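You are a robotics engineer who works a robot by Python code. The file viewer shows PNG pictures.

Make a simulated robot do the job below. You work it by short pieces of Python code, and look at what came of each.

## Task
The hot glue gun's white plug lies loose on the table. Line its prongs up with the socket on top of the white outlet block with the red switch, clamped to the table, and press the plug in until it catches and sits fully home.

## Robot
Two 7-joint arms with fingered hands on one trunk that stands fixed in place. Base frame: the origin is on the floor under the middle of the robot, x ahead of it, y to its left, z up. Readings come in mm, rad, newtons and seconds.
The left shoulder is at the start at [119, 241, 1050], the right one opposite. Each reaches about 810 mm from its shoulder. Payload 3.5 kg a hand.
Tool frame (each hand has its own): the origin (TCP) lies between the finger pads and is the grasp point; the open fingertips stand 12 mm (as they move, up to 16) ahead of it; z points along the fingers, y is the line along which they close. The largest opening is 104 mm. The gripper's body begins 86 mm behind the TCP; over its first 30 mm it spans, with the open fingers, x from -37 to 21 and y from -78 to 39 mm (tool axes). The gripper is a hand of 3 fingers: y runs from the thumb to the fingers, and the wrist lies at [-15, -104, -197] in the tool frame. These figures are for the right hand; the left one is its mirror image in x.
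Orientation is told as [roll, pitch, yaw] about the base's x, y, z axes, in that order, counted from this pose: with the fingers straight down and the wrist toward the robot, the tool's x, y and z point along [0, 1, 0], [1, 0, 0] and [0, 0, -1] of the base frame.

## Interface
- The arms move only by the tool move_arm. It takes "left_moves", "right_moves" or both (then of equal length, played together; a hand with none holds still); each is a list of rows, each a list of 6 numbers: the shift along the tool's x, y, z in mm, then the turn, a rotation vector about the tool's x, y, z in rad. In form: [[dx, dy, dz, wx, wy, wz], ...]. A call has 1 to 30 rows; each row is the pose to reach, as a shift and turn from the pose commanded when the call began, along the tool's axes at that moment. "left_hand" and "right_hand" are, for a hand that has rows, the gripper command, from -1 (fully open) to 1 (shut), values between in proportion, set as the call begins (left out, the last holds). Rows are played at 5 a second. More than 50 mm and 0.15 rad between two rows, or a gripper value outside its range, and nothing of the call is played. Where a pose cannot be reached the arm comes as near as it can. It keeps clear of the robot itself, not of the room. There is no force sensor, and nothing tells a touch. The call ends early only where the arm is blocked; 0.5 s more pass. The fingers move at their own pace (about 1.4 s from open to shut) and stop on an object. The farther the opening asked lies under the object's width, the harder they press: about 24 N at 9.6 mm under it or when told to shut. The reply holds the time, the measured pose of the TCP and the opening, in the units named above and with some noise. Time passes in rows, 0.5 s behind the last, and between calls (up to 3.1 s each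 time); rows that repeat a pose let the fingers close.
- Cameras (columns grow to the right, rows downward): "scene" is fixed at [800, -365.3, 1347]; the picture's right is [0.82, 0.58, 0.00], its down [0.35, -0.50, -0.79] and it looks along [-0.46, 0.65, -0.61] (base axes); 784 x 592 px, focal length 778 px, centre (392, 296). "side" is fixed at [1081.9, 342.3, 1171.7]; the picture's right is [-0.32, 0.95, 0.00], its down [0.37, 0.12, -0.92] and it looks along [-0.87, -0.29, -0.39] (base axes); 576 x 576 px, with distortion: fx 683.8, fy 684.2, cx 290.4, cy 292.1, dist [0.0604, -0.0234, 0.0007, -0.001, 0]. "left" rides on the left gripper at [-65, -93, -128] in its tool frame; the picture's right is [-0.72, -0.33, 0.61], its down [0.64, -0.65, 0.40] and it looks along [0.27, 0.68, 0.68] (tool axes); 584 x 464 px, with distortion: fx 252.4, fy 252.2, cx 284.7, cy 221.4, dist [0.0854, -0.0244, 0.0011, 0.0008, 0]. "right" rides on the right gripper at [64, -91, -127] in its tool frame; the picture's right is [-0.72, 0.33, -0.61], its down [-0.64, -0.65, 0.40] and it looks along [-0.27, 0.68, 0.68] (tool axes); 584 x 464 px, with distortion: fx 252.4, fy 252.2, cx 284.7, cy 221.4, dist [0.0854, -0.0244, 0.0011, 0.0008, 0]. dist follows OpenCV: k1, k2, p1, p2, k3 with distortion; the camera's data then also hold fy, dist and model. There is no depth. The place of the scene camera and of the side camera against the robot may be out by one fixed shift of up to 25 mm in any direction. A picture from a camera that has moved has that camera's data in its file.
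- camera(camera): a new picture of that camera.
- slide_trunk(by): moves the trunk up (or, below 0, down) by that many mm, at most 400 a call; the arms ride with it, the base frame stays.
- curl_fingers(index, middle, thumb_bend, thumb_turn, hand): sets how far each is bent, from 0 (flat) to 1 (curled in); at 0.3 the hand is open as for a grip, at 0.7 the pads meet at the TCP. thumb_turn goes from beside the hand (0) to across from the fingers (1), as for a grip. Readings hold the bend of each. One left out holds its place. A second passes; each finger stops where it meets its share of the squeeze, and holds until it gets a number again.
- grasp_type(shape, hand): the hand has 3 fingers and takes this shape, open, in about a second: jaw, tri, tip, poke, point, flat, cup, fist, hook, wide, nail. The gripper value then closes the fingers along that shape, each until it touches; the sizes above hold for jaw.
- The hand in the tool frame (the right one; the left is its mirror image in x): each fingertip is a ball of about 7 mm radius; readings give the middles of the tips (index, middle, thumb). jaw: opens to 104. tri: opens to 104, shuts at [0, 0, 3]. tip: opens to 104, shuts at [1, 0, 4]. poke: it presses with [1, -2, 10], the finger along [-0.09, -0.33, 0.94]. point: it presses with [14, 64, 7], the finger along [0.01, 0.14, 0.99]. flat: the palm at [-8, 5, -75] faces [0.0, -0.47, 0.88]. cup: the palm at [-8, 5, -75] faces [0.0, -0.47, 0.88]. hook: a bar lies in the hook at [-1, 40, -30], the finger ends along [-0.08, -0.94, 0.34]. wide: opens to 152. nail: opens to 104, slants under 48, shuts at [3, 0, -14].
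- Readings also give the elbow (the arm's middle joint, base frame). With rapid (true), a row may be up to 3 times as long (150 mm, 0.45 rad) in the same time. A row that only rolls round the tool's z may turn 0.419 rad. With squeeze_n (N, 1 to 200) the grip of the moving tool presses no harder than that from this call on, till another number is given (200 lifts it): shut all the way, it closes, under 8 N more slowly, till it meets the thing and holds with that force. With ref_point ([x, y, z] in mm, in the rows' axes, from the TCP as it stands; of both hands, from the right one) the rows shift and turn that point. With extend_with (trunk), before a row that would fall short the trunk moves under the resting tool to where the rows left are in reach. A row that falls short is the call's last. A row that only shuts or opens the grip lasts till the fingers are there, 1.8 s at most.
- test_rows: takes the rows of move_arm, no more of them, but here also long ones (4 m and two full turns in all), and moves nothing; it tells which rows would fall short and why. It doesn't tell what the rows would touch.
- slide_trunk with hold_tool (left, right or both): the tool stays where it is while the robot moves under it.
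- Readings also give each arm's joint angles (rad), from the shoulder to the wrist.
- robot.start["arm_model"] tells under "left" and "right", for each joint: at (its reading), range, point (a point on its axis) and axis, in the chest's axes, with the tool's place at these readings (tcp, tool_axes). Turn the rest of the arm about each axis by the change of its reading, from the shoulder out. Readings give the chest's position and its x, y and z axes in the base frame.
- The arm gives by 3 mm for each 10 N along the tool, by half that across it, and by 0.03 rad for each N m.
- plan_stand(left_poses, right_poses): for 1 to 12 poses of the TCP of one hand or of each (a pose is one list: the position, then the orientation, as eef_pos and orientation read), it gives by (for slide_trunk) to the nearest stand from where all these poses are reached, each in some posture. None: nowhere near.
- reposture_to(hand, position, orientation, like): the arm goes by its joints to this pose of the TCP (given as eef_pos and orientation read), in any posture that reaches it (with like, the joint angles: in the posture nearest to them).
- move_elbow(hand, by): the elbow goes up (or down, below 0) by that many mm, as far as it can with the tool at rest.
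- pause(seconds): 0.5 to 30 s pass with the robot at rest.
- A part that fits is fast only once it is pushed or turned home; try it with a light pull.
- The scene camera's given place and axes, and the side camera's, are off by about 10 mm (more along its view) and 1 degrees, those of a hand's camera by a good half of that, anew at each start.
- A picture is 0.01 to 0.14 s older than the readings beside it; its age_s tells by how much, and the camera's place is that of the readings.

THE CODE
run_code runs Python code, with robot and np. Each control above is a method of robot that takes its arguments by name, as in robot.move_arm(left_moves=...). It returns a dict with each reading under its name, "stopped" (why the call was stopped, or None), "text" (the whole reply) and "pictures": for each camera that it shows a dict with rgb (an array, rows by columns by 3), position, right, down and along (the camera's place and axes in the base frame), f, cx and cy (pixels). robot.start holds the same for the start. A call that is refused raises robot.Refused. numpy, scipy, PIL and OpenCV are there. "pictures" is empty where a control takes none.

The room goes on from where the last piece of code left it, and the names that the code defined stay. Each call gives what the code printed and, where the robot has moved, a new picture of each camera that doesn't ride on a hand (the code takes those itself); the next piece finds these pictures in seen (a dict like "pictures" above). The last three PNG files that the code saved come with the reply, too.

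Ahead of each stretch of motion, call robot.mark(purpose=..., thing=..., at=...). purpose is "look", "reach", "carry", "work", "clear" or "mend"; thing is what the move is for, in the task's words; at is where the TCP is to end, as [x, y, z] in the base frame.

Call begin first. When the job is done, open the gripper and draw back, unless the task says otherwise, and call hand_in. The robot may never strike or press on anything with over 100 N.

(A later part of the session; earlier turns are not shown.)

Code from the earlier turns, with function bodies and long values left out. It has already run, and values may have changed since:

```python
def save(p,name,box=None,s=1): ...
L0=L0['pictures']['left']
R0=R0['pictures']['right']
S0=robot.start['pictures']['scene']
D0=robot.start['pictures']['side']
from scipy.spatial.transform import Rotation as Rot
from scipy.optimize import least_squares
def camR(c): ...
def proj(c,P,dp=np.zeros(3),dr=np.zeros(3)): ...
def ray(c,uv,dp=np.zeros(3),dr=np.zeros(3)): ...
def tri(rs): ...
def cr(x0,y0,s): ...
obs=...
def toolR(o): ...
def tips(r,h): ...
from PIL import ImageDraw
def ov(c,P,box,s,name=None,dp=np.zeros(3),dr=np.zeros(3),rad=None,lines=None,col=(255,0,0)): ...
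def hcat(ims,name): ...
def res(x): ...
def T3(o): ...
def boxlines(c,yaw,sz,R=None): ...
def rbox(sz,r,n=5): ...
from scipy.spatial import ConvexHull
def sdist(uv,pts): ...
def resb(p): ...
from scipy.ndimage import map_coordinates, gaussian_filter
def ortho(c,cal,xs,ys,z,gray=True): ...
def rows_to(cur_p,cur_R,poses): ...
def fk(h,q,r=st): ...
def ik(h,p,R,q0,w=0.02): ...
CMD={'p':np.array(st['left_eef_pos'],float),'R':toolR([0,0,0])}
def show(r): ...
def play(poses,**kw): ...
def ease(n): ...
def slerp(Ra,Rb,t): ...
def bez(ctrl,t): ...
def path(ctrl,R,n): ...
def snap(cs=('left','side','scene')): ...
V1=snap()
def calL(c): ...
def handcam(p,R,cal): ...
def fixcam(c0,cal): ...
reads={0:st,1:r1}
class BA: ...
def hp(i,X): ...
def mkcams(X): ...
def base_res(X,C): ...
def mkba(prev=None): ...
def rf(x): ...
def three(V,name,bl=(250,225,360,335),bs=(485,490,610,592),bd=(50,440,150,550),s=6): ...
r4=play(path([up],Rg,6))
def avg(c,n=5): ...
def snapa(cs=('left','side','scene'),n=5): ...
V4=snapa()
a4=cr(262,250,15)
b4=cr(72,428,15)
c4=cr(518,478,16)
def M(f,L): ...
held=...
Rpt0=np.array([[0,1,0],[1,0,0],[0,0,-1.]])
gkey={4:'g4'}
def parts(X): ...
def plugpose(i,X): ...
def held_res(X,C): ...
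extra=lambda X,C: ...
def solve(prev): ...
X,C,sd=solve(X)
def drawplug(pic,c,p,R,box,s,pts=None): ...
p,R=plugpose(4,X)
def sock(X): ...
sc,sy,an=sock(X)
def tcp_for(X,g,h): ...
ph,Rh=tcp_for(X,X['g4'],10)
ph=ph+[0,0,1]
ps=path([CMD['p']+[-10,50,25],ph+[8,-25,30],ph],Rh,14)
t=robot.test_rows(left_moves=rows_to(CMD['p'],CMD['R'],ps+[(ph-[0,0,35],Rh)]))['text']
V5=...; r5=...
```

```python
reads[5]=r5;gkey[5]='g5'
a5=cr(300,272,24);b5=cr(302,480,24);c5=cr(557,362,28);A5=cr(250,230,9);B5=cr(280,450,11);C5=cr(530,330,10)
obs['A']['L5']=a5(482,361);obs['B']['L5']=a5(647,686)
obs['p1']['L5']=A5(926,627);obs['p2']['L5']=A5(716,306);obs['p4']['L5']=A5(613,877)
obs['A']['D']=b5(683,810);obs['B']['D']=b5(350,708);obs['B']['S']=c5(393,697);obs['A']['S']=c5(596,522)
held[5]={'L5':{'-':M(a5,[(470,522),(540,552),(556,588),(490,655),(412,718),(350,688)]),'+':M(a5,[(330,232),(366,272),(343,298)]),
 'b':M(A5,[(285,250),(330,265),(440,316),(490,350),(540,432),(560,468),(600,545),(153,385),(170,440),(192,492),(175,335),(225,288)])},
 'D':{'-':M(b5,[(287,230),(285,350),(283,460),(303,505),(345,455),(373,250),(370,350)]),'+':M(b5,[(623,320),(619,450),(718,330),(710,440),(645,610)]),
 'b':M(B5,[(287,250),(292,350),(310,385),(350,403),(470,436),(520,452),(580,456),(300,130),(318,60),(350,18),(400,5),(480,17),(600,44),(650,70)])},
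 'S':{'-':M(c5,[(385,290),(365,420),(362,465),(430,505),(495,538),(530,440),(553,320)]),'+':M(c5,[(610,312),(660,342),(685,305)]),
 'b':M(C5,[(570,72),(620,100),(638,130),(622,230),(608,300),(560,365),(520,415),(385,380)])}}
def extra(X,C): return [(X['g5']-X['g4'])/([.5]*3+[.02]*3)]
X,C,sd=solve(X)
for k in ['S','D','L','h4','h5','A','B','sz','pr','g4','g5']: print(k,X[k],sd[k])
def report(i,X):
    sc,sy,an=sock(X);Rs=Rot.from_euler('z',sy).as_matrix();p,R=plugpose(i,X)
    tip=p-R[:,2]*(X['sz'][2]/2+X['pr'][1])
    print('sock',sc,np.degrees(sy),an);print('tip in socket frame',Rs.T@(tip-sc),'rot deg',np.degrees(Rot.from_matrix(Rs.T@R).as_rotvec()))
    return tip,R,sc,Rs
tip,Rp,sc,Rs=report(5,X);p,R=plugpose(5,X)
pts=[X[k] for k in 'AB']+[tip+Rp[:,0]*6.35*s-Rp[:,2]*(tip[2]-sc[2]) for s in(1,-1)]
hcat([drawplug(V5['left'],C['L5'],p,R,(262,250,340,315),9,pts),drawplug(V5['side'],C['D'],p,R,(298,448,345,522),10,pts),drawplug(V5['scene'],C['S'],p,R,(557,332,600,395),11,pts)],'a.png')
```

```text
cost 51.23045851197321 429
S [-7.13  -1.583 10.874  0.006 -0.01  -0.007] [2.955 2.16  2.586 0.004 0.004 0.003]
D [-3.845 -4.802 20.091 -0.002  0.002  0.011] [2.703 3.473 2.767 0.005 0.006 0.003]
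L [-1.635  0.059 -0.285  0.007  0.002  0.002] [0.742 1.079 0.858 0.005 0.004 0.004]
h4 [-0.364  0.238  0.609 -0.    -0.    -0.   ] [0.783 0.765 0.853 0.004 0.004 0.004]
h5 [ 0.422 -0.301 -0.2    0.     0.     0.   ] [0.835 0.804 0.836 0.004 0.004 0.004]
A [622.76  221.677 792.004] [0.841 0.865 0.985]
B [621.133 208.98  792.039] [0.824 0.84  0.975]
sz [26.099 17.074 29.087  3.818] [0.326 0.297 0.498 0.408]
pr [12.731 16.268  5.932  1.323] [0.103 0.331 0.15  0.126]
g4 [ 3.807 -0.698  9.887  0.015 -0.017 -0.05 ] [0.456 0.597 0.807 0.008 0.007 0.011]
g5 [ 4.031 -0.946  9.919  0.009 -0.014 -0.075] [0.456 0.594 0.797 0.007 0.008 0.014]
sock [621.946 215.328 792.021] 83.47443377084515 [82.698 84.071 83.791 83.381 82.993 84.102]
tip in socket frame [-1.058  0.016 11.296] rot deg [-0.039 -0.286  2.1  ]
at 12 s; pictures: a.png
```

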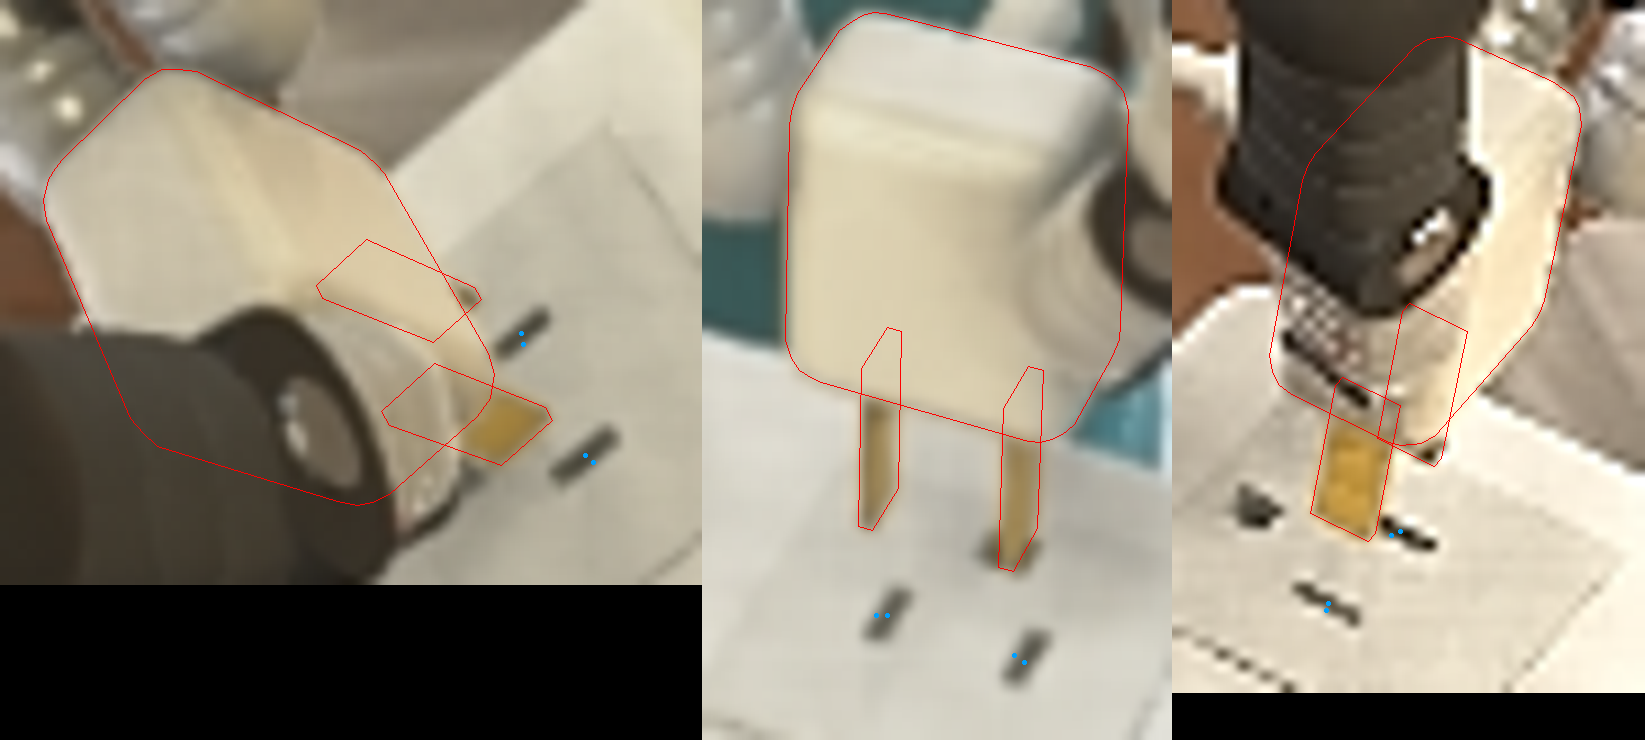

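```python
def corrected(tip,Rp,sc,Rs,h,k=1.0):
    dR=Rot.from_rotvec(k*Rot.from_matrix(Rs@Rp.T).as_rotvec()).as_matrix()
    return sc+[0,0,h]+dR@(CMD['p']-tip), dR@CMD['R']
p6,R6=corrected(tip,Rp,sc,Rs,2.5);print(p6-CMD['p'])
robot.mark(purpose='carry',thing="hot glue gun's white plug",at=[float(v) for v in p6])
r6=play(path([[p6[0],p6[1],p6[2]+5],p6],R6,4))
V6=snapa()
ov(V6['left'],None,(295,268,335,308),24,'a.png');ov(V6['side'],None,(302,484,342,524),24,'b.png');ov(V6['scene'],None,(557,362,592,395),28,'c.png')
```

```text
[ 0.21   1.083 -8.804]
stopped None
clock 13.2
left_eef_pos [627.6, 215.5, 834.6]
left_orientation [0.019, -0.01, 1.384]
left_opening 20.4
left_bend [0.63, 0.63, 0.61, 1.0]
left_fingertips [[-5.8, 15.8, 4.2], [11.1, 16.4, 2.8], [-1.4, -19.2, 3.6]]
left_joint angles [1.998, 0.344, -1.874, 1.318, 1.304, -1.824, 2.297]
chest position [100.5, 0.1, 1054.5]
at 13 s; pictures: scene, side, a.png, b.png, c.png
```

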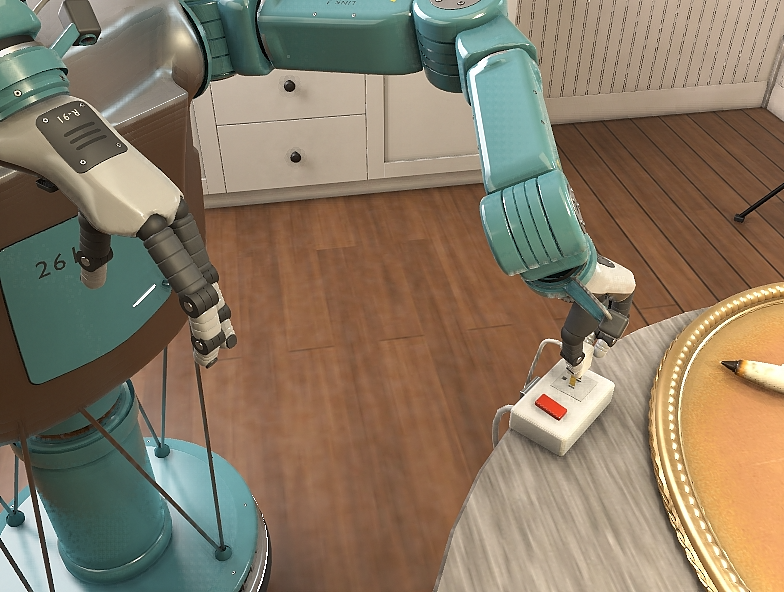

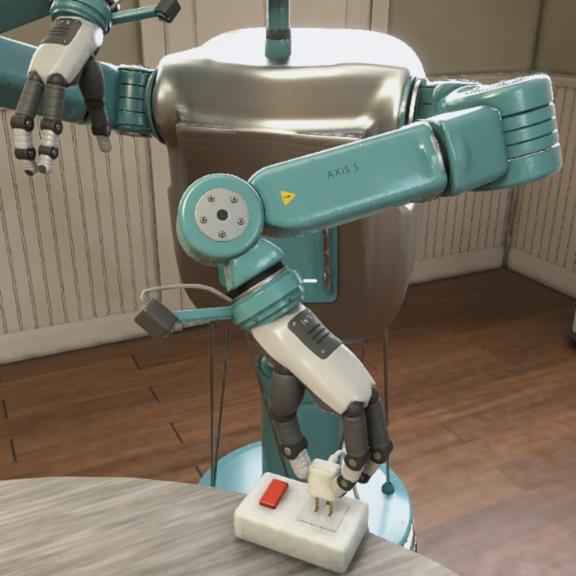

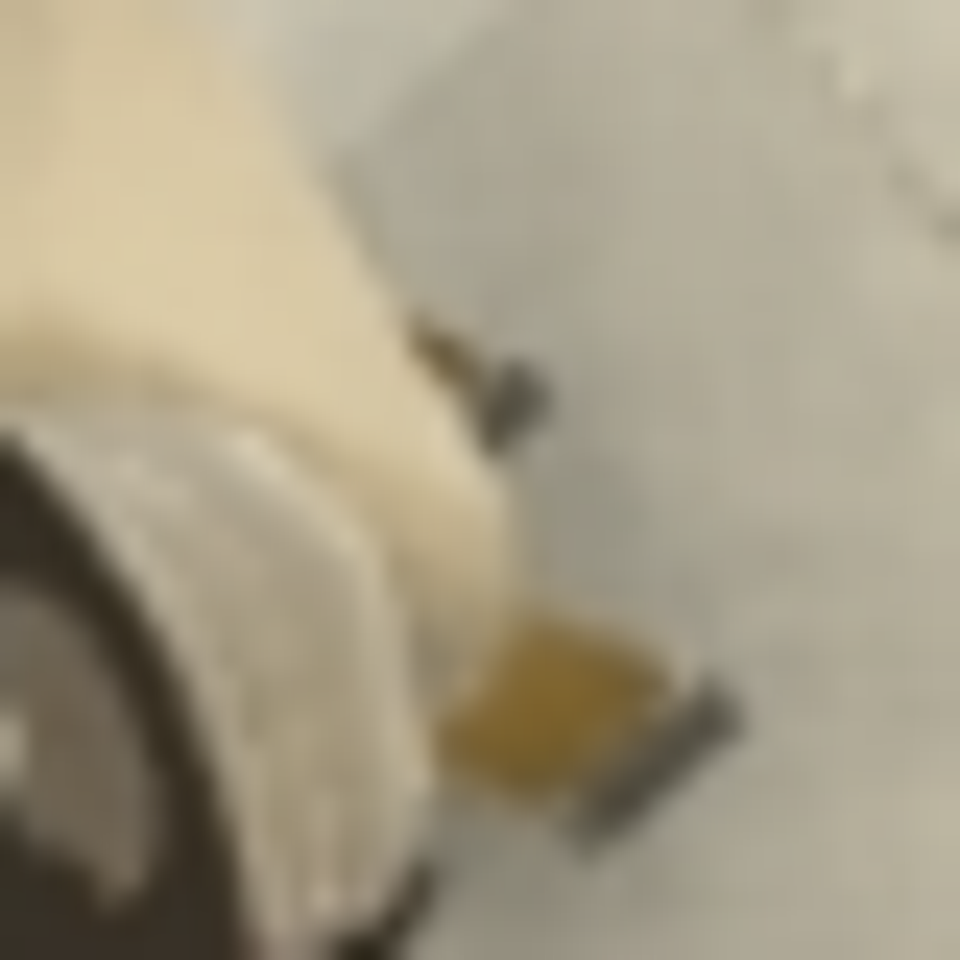

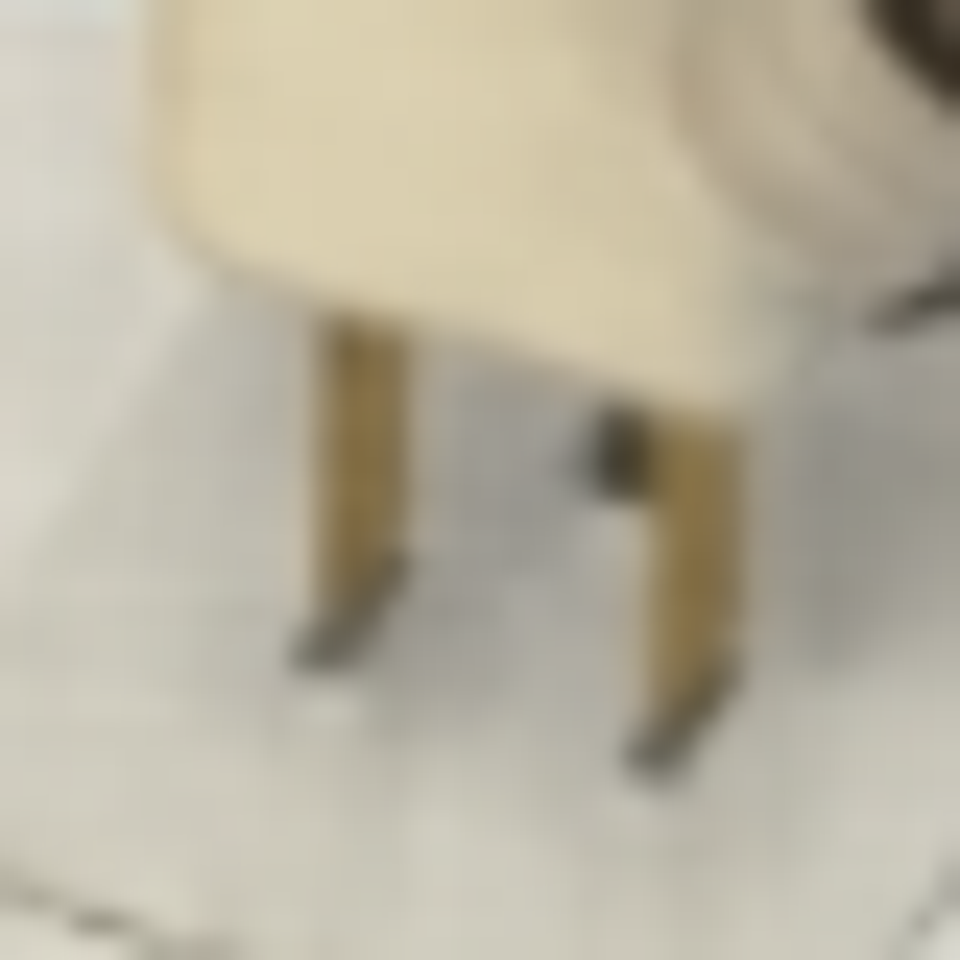

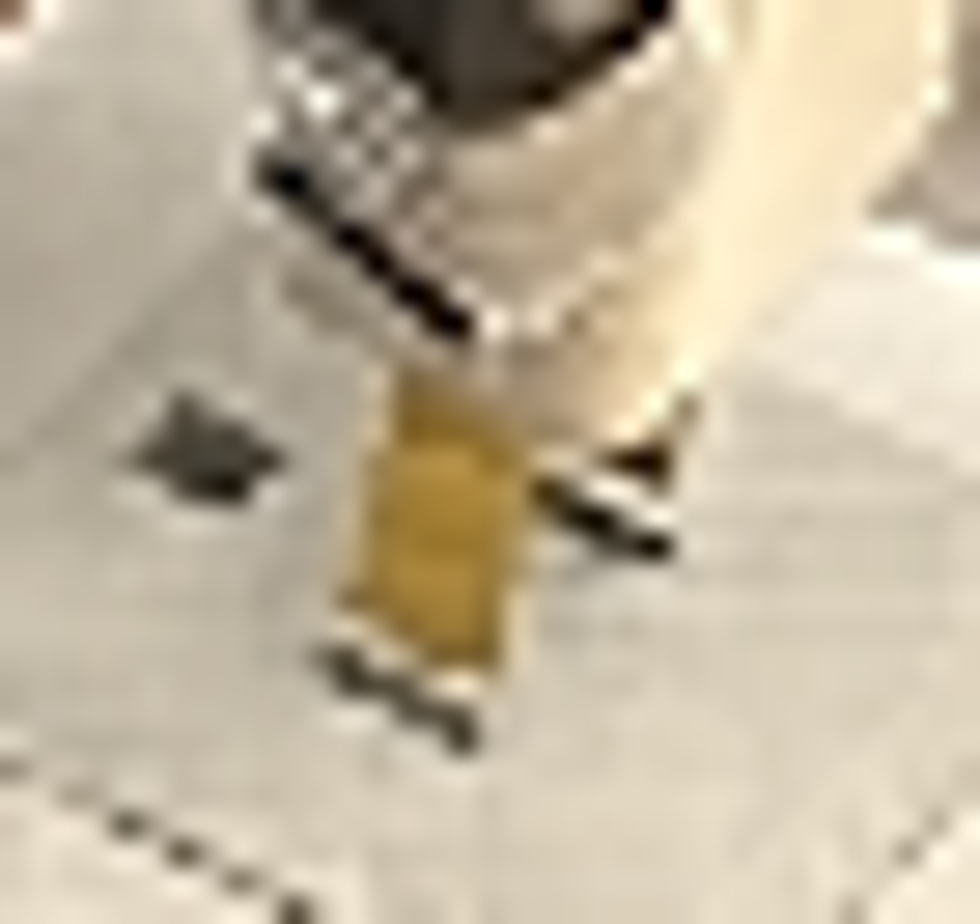

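```python
reads[6]=r6;gkey[6]='g5'
a6=cr(295,268,24);b6=cr(302,484,24);c6=c5
obs['B']['L6']=a6(655,768)
held[6]={'L6':{'-':M(a6,[(590,618),(660,650),(676,684),(610,752),(530,810),(470,786)]),'+':M(a6,[(450,328),(484,368)])},
 'D':{'-':M(b6,[(318,350),(315,480),(314,580),(413,350),(411,500)]),'+':M(b6,[(648,560),(645,680),(746,460),(743,600)])},
 'S':{'-':M(c6,[(385,400),(358,520),(340,600),(410,642),(490,678),(512,580),(525,520)]),'+':M(c6,[(610,465),(660,492),(685,440)])}}
X,C,sd=solve(X)
tip,Rp,sc,Rs=report(6,X);p,R=plugpose(6,X);print(X['h5'],X['h6'])
pts=[X[k] for k in 'AB']+[tip+Rp[:,0]*6.35*s-Rp[:,2]*(tip[2]-sc[2]) for s in(1,-1)]
hcat([drawplug(V6['left'],C['L6'],p,R,(262,250,340,315),9,pts),drawplug(V6['side'],C['D'],p,R,(298,452,345,526),10,pts),drawplug(V6['scene'],C['S'],p,R,(557,332,600,395),11,pts)],'a.png')
```

```text
cost 53.7374486424586 464
sock [622.22  215.27  791.798] 83.42665226411283 [82.584 84.035 83.766 83.35  82.96  84.054]
tip in socket frame [ 0.439 -0.031  2.994] rot deg [ 0.358 -0.179  0.426]
[ 0.708 -0.352 -0.479  0.     0.    -0.   ] [-0.82   0.148  0.764  0.     0.     0.   ]
at 13 s; pictures: a.png
```

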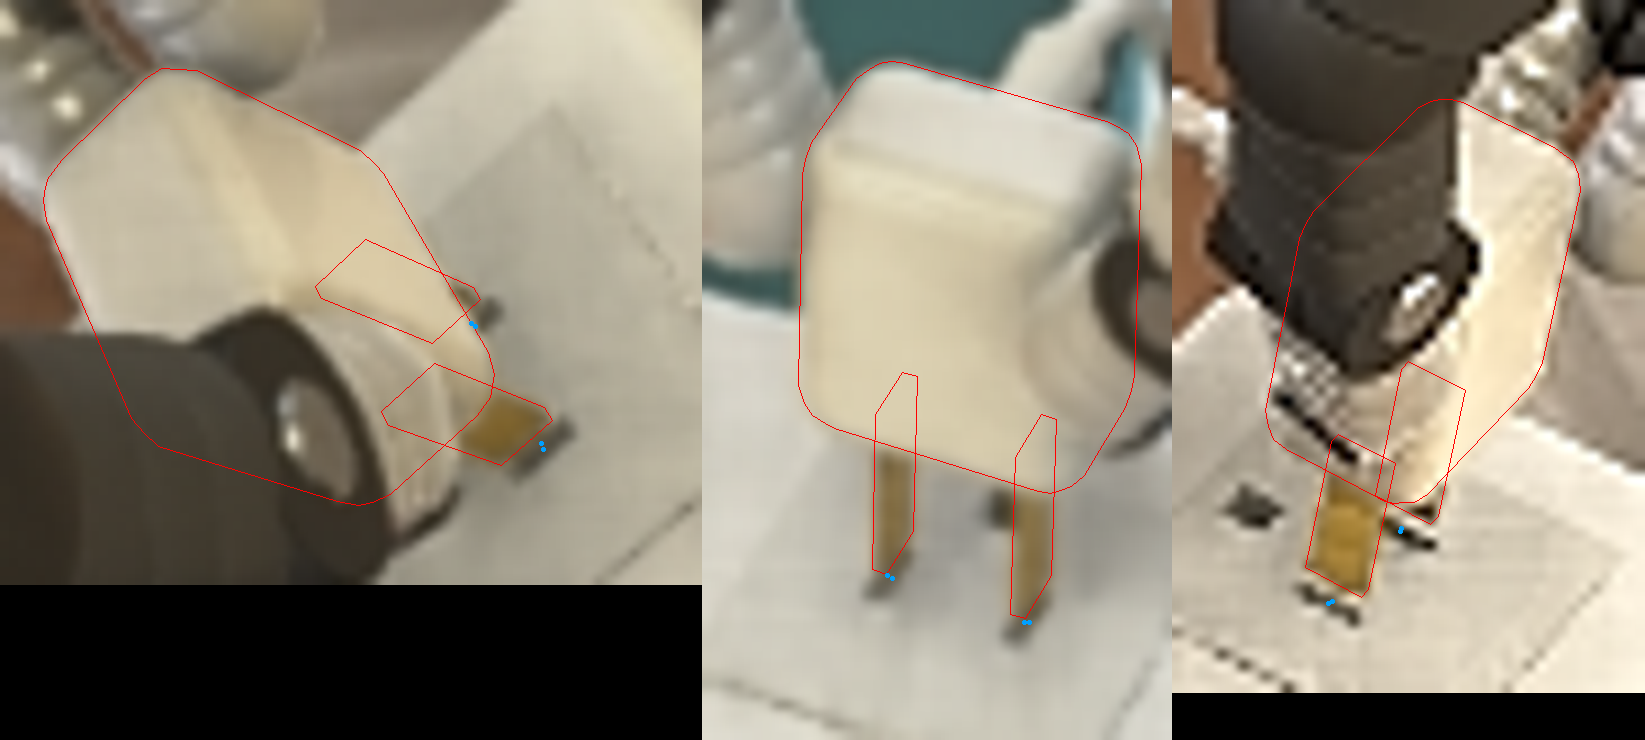

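```python
p7=CMD['p']-Rs[:,0]*0.35; R7=CMD['R']
ps=[(p7-[0,0,z],R7) for z in (1,3,5,7,9)]
robot.mark(purpose='work',thing="hot glue gun's white plug",at=[float(v) for v in p7-[0,0,20]])
r7=play(ps)
V7=snapa(n=3)
def showpred(V,dz,name='a.png'):
    p,R=plugpose(6,X);pp=p-Rs[:,0]*0.35-[0,0,dz]
    hcat([drawplug(V['left'],C['L6'],p,R,(262,250,340,315),9),drawplug(V['side'],C['D'],pp,R,(293,456,355,530),10),drawplug(V['scene'],C['S'],pp,R,(552,337,600,400),11)],name)
showpred(V7,9)
```

```text
stopped None
clock 14.6
left_eef_pos [626.7, 215.8, 825.5]
left_orientation [0.019, -0.01, 1.384]
left_opening 20.4
left_bend [0.64, 0.63, 0.61, 1.0]
left_fingertips [[-5.8, 15.8, 4.2], [11.1, 16.4, 2.8], [0.3, -18.8, 1.9]]
left_joint angles [1.981, 0.344, -1.878, 1.321, 1.292, -1.815, 2.309]
chest position [100.5, 0.1, 1054.4]
at 15 s; pictures: scene, side, a.png
```

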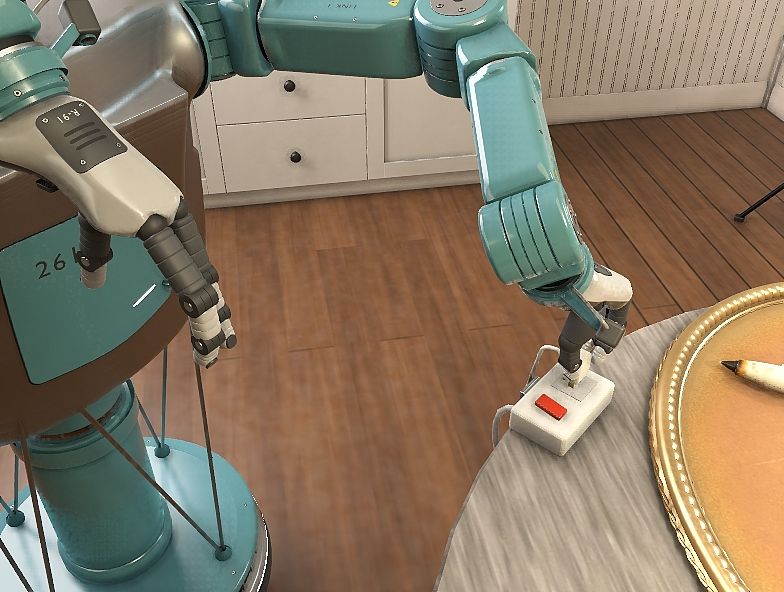

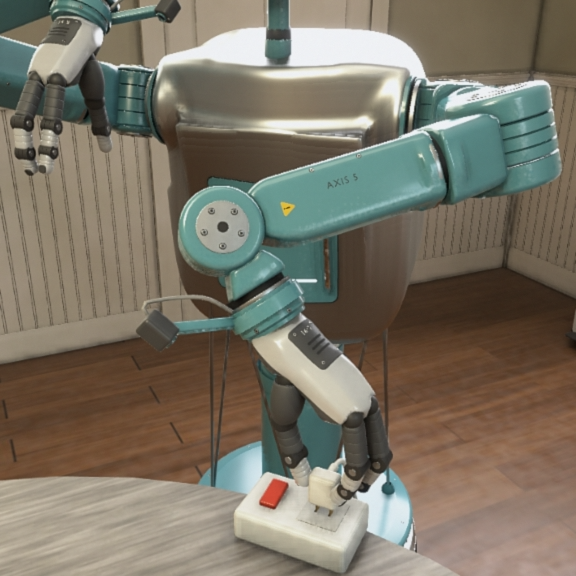

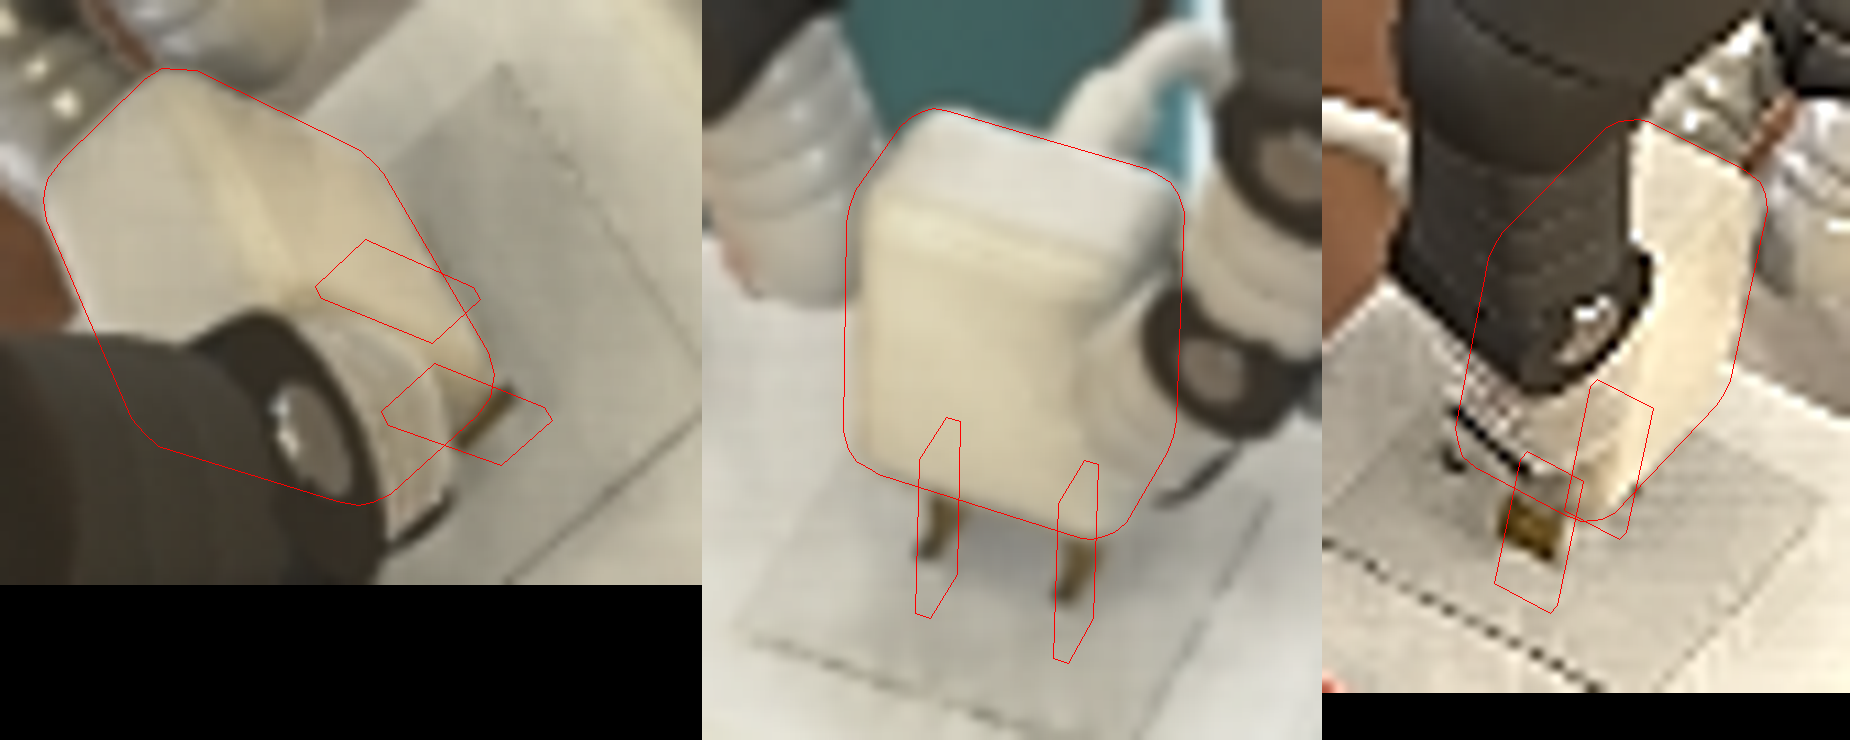

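```python
p8=CMD['p'].copy()
robot.mark(purpose='work',thing="hot glue gun's white plug",at=[float(v) for v in p8-[0,0,15]])
r8=play([(p8-[0,0,z],R7) for z in (2.5,5,7.5,10,12,13.5,15)])
V8=snapa(n=3)
showpred(V8,19.27)
```

```text
stopped None
clock 16.2
left_eef_pos [627.3, 215.4, 815.5]
left_orientation [0.013, -0.01, 1.384]
left_opening 19.9
left_bend [0.64, 0.64, 0.61, 1.0]
left_fingertips [[-5.6, 14.4, 3.6], [11.1, 16.4, 2.8], [-0.2, -17.9, 1.5]]
left_joint angles [1.96, 0.342, -1.88, 1.314, 1.274, -1.799, 2.318]
chest position [100.4, 0.3, 1054.8]
at 16 s; pictures: scene, side, a.png
```

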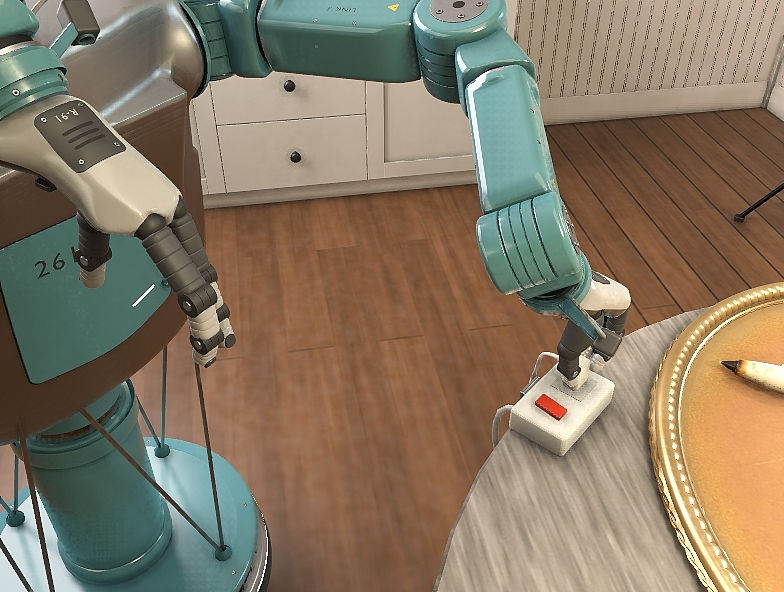

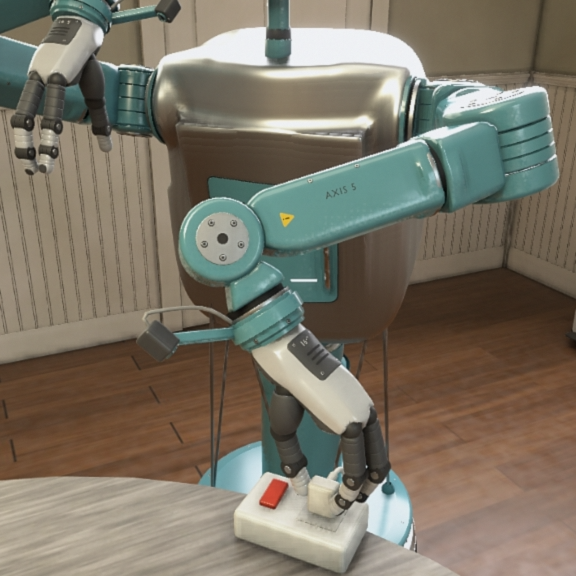

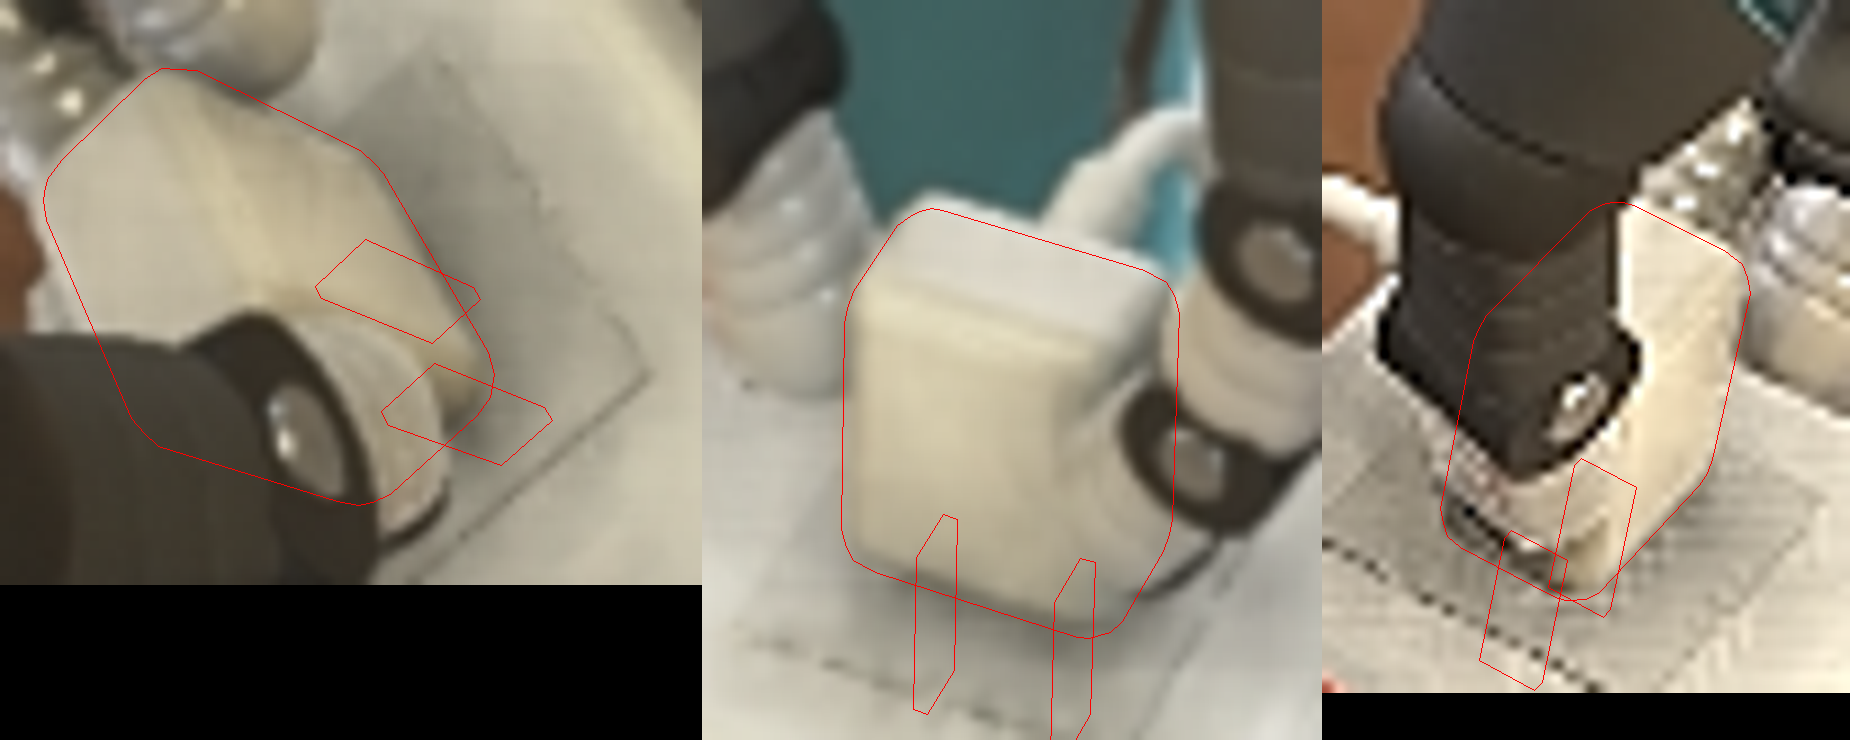

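```python
robot.mark(purpose='work',thing="hot glue gun's white plug",at=[float(v) for v in p8-[0,0,20]])
r9=play([(p8-[0,0,z],R7) for z in (16.7,18.4,20)])
V9=snapa(n=3)
showpred(V9,19.27)
```

```text
stopped None
clock 17.0
left_eef_pos [626.3, 215.3, 815.6]
left_orientation [0.009, -0.012, 1.384]
left_opening 19.9
left_bend [0.64, 0.64, 0.62, 1.0]
left_fingertips [[-5.6, 14.4, 3.6], [11.1, 16.4, 2.8], [-0.2, -17.9, 1.5]]
left_joint angles [1.957, 0.342, -1.878, 1.316, 1.269, -1.798, 2.323]
chest position [99.9, -0.0, 1054.9]
at 17 s; pictures: scene, side, a.png
```

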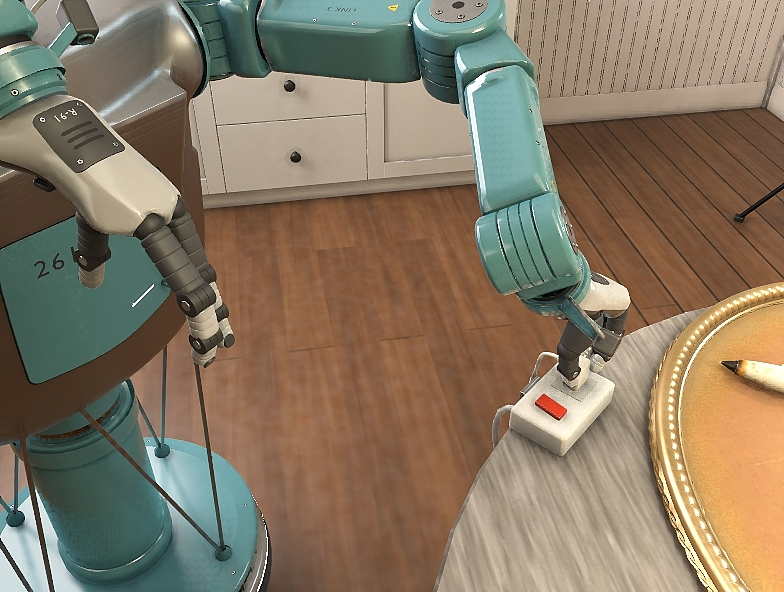

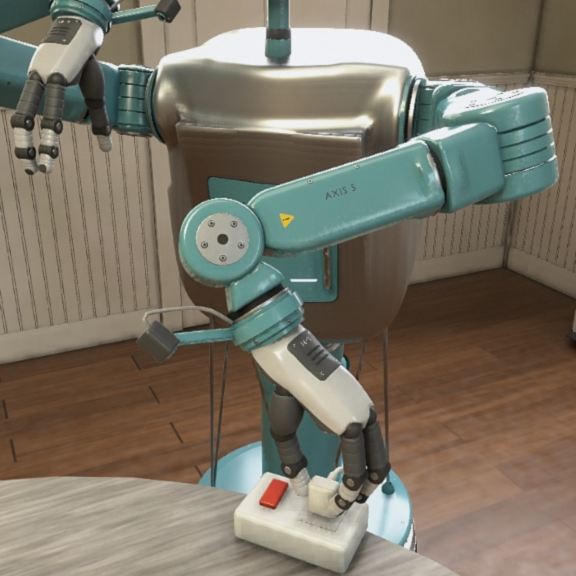

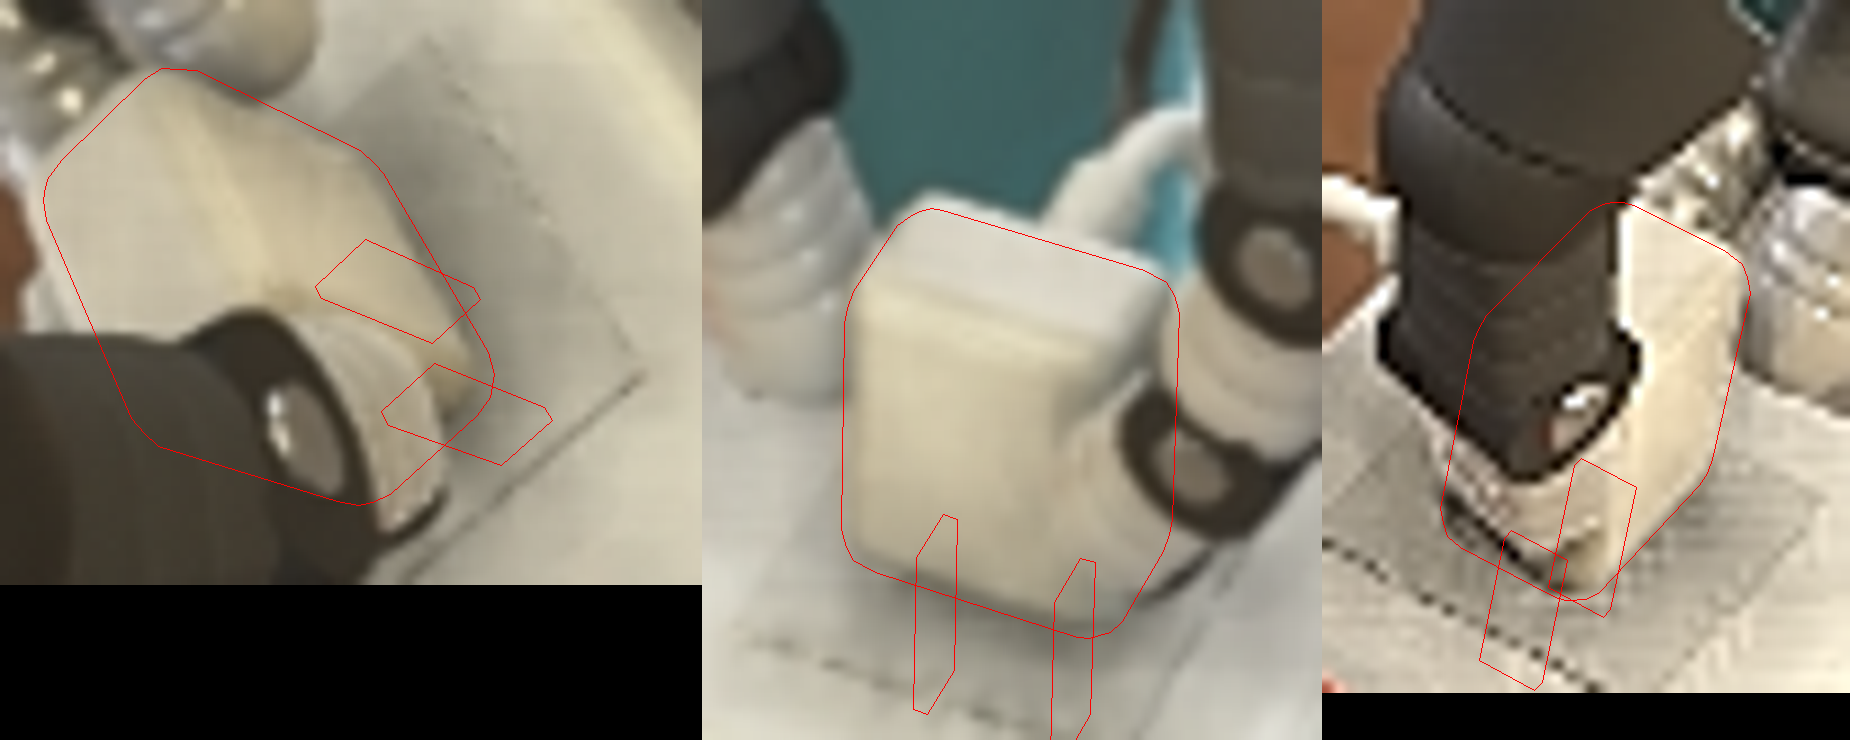

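```python
V9=snapa(n=8)
ov(V9['side'],None,(296,464,350,526),17,'a.png');ov(V9['left'],None,(255,245,345,320),12,'b.png');ov(V9['scene'],None,(552,347,600,400),18,'c.png')
Z=(np.zeros(3),np.zeros(3))
def withrgb(c,p): o=dict(c);o['rgb']=p['rgb'];return o
I={'S':withrgb(C['S'],S0),'D':withrgb(C['D'],D0),'L0':withrgb(C['L0'],L0),'L1':withrgb(C['L1'],V1['left']),'L4':withrgb(C['L4'],V4['left']),'R':withrgb(C['R'],R0),'S4':withrgb(C['S'],V4['scene']),'D4':withrgb(C['D'],V4['side'])}
for (xs,ys) in [(np.arange(695,730,.5),np.arange(20,80,.5)),(np.arange(612,645,.5),np.arange(-10,30,.5)),(np.arange(650,690,.5),np.arange(-20,5,.5)),(np.arange(660,700,.5),np.arange(90,170,.5))]:
    for pair in [('S','L0'),('S','L1'),('S','L4'),('L0','L1'),('L0','L4'),('S','D'),('L1','D'),('L1','R'),('L0','R')]:
        out=[];zs=np.arange(754,768,.25)
        for z in zs:
            a_,b_=[ortho(I[c],Z,xs,ys,z) for c in pair]
            a_=gaussian_filter(a_,2)-gaussian_filter(a_,10);b_=gaussian_filter(b_,2)-gaussian_filter(b_,10)
            out.append(np.corrcoef(a_.ravel(),b_.ravel())[0,1])
        if np.nanmax(out)>0.6: print(pair,zs[np.argmax(out)],round(max(out),2),end=' | ')
    print()
print(X['plug'],X['sz'],X['plug'][2]-X['sz'][2]/2,X['pr'])
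```

```text
('S', 'L0') 759.25 0.96 | ('S', 'L1') 762.75 0.97 | ('S', 'L4') 759.75 0.91 | ('L0', 'L1') 760.0 0.98 | ('L0', 'L4') 759.0 0.87 | ('L1', 'R') 760.75 0.8 | ('L0', 'R') 760.25 0.81 | 
('L1', 'R') 762.0 0.72 | 

[672.282  24.822 775.681   0.311  -0.008  -0.   ] [26.091 17.083 29.07   3.812] 761.1459369528513 [12.734 16.266  5.958  1.328]
at 17 s; pictures: a.png, b.png, c.png
```

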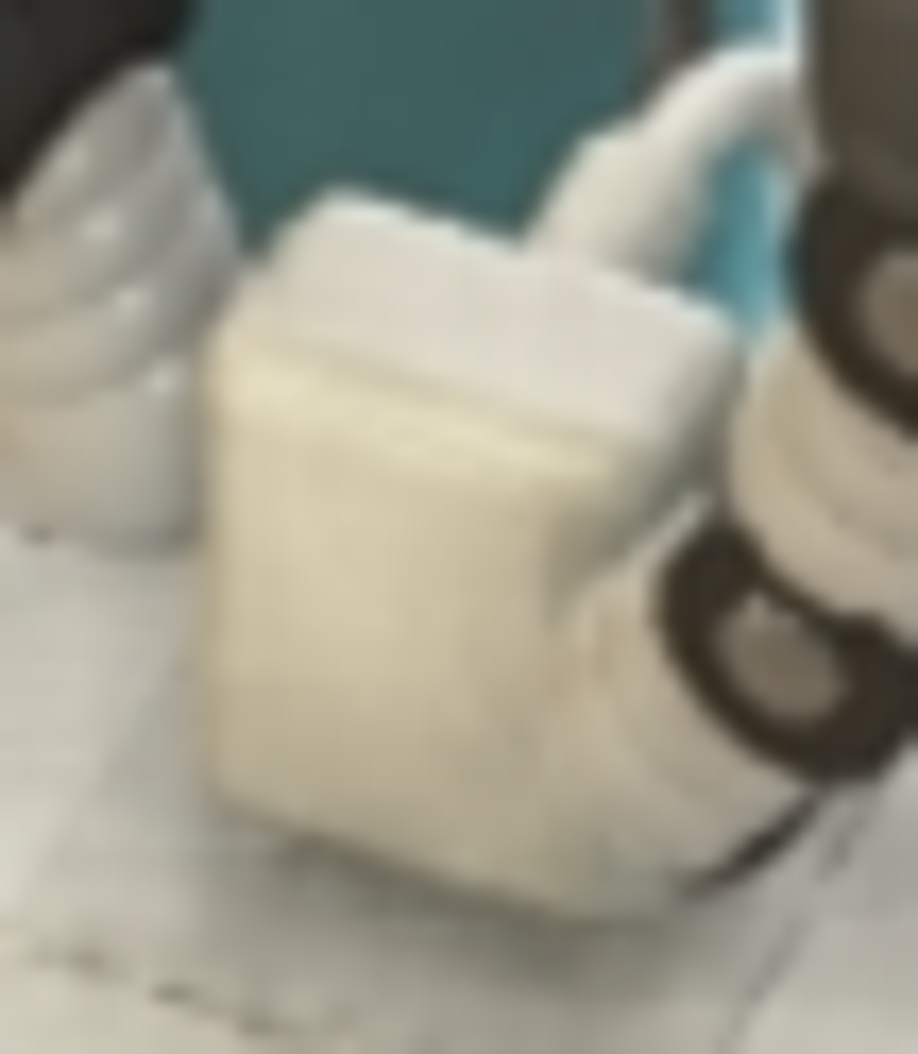

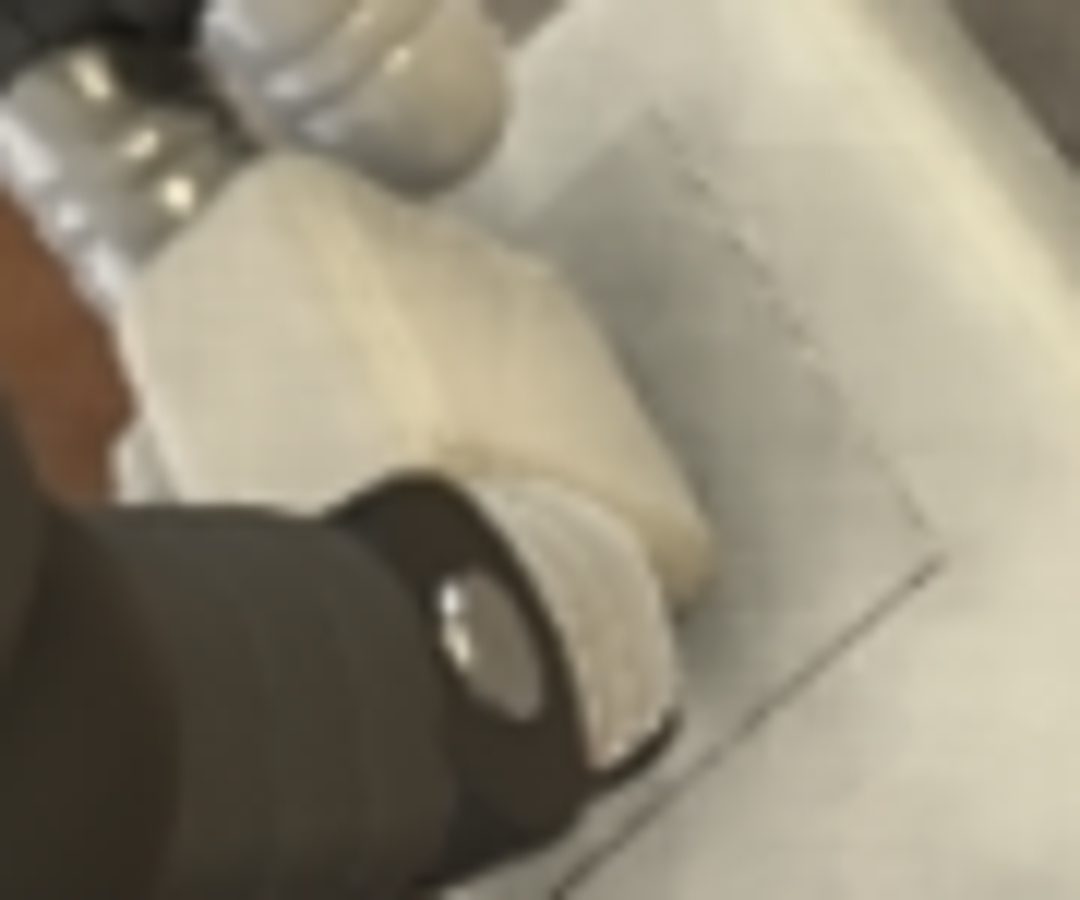

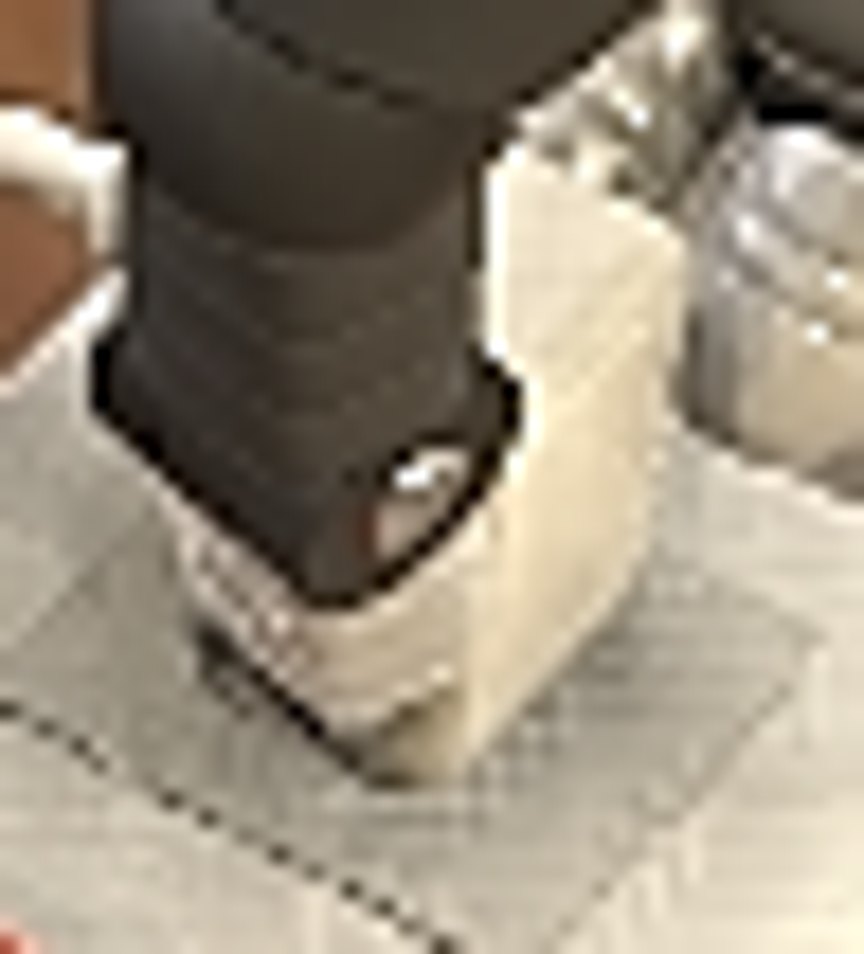

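```python
import copy
Xk=copy.deepcopy(X)
reads[9]=r9;gkey[9]='g9'
a9=cr(255,245,12);b9=cr(296,464,17);c9=cr(552,347,18)
obs['p1']['L9']=a9(946,557);obs['p2']['L9']=a9(652,104)
held[9]={'L9':{'b':M(a9,[(295,155),(345,172),(450,213),(530,252),(565,278),(610,360),(660,447),(705,520),(712,560),(690,598),(122,300),(120,340),(145,420),(175,485),(160,250),(235,185)])},
 'D':{'b':M(b9,[(340,190),(400,202),(480,228),(620,275),(700,305),(735,335),(285,235),(207,400),(203,600),(205,750),(235,805),(320,840),(440,882),(540,910),(600,918)])},
 'S':{'b':M(c9,[(520,150),(590,185),(660,218),(688,255),(675,350),(660,480),(640,560),(570,650),(480,755),(420,790),(370,778)])}}
X['g9']=X['g5'].copy()
X,C,sd=solve(X)
tip,Rp,sc,Rs=report(9,X);p,R=plugpose(9,X)
print('gap',tip[2]-sc[2]+X['pr'][1],'sz',X['sz'],X['pr'],'table gap',X['plug'][2]-X['sz'][2]/2-760)
hcat([drawplug(V9['left'],C['L9'],p,R,(262,250,340,315),9),drawplug(V9['side'],C['D'],p,R,(293,456,355,530),10),drawplug(V9['scene'],C['S'],p,R,(552,337,600,400),11)],'a.png')
print(np.abs(V9['side']['rgb'][470:500,310:335]-V8['side']['rgb'][470:500,310:335]).mean())
```

```text
cost 59.80020100527374 516
sock [621.997 215.38  791.599] 83.44849716171451 [82.571 84.026 83.774 83.274 83.175 84.052]
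tip in socket frame [  1.048  -0.059 -15.479] rot deg [-0.931 -1.583 -0.965]
gap 0.7346070124841475 sz [26.037 17.112 29.243  3.909] [12.739 16.214  5.964  1.331] table gap 0.8715331808160727
1.2839444444444446
at 17 s; pictures: a.png
```

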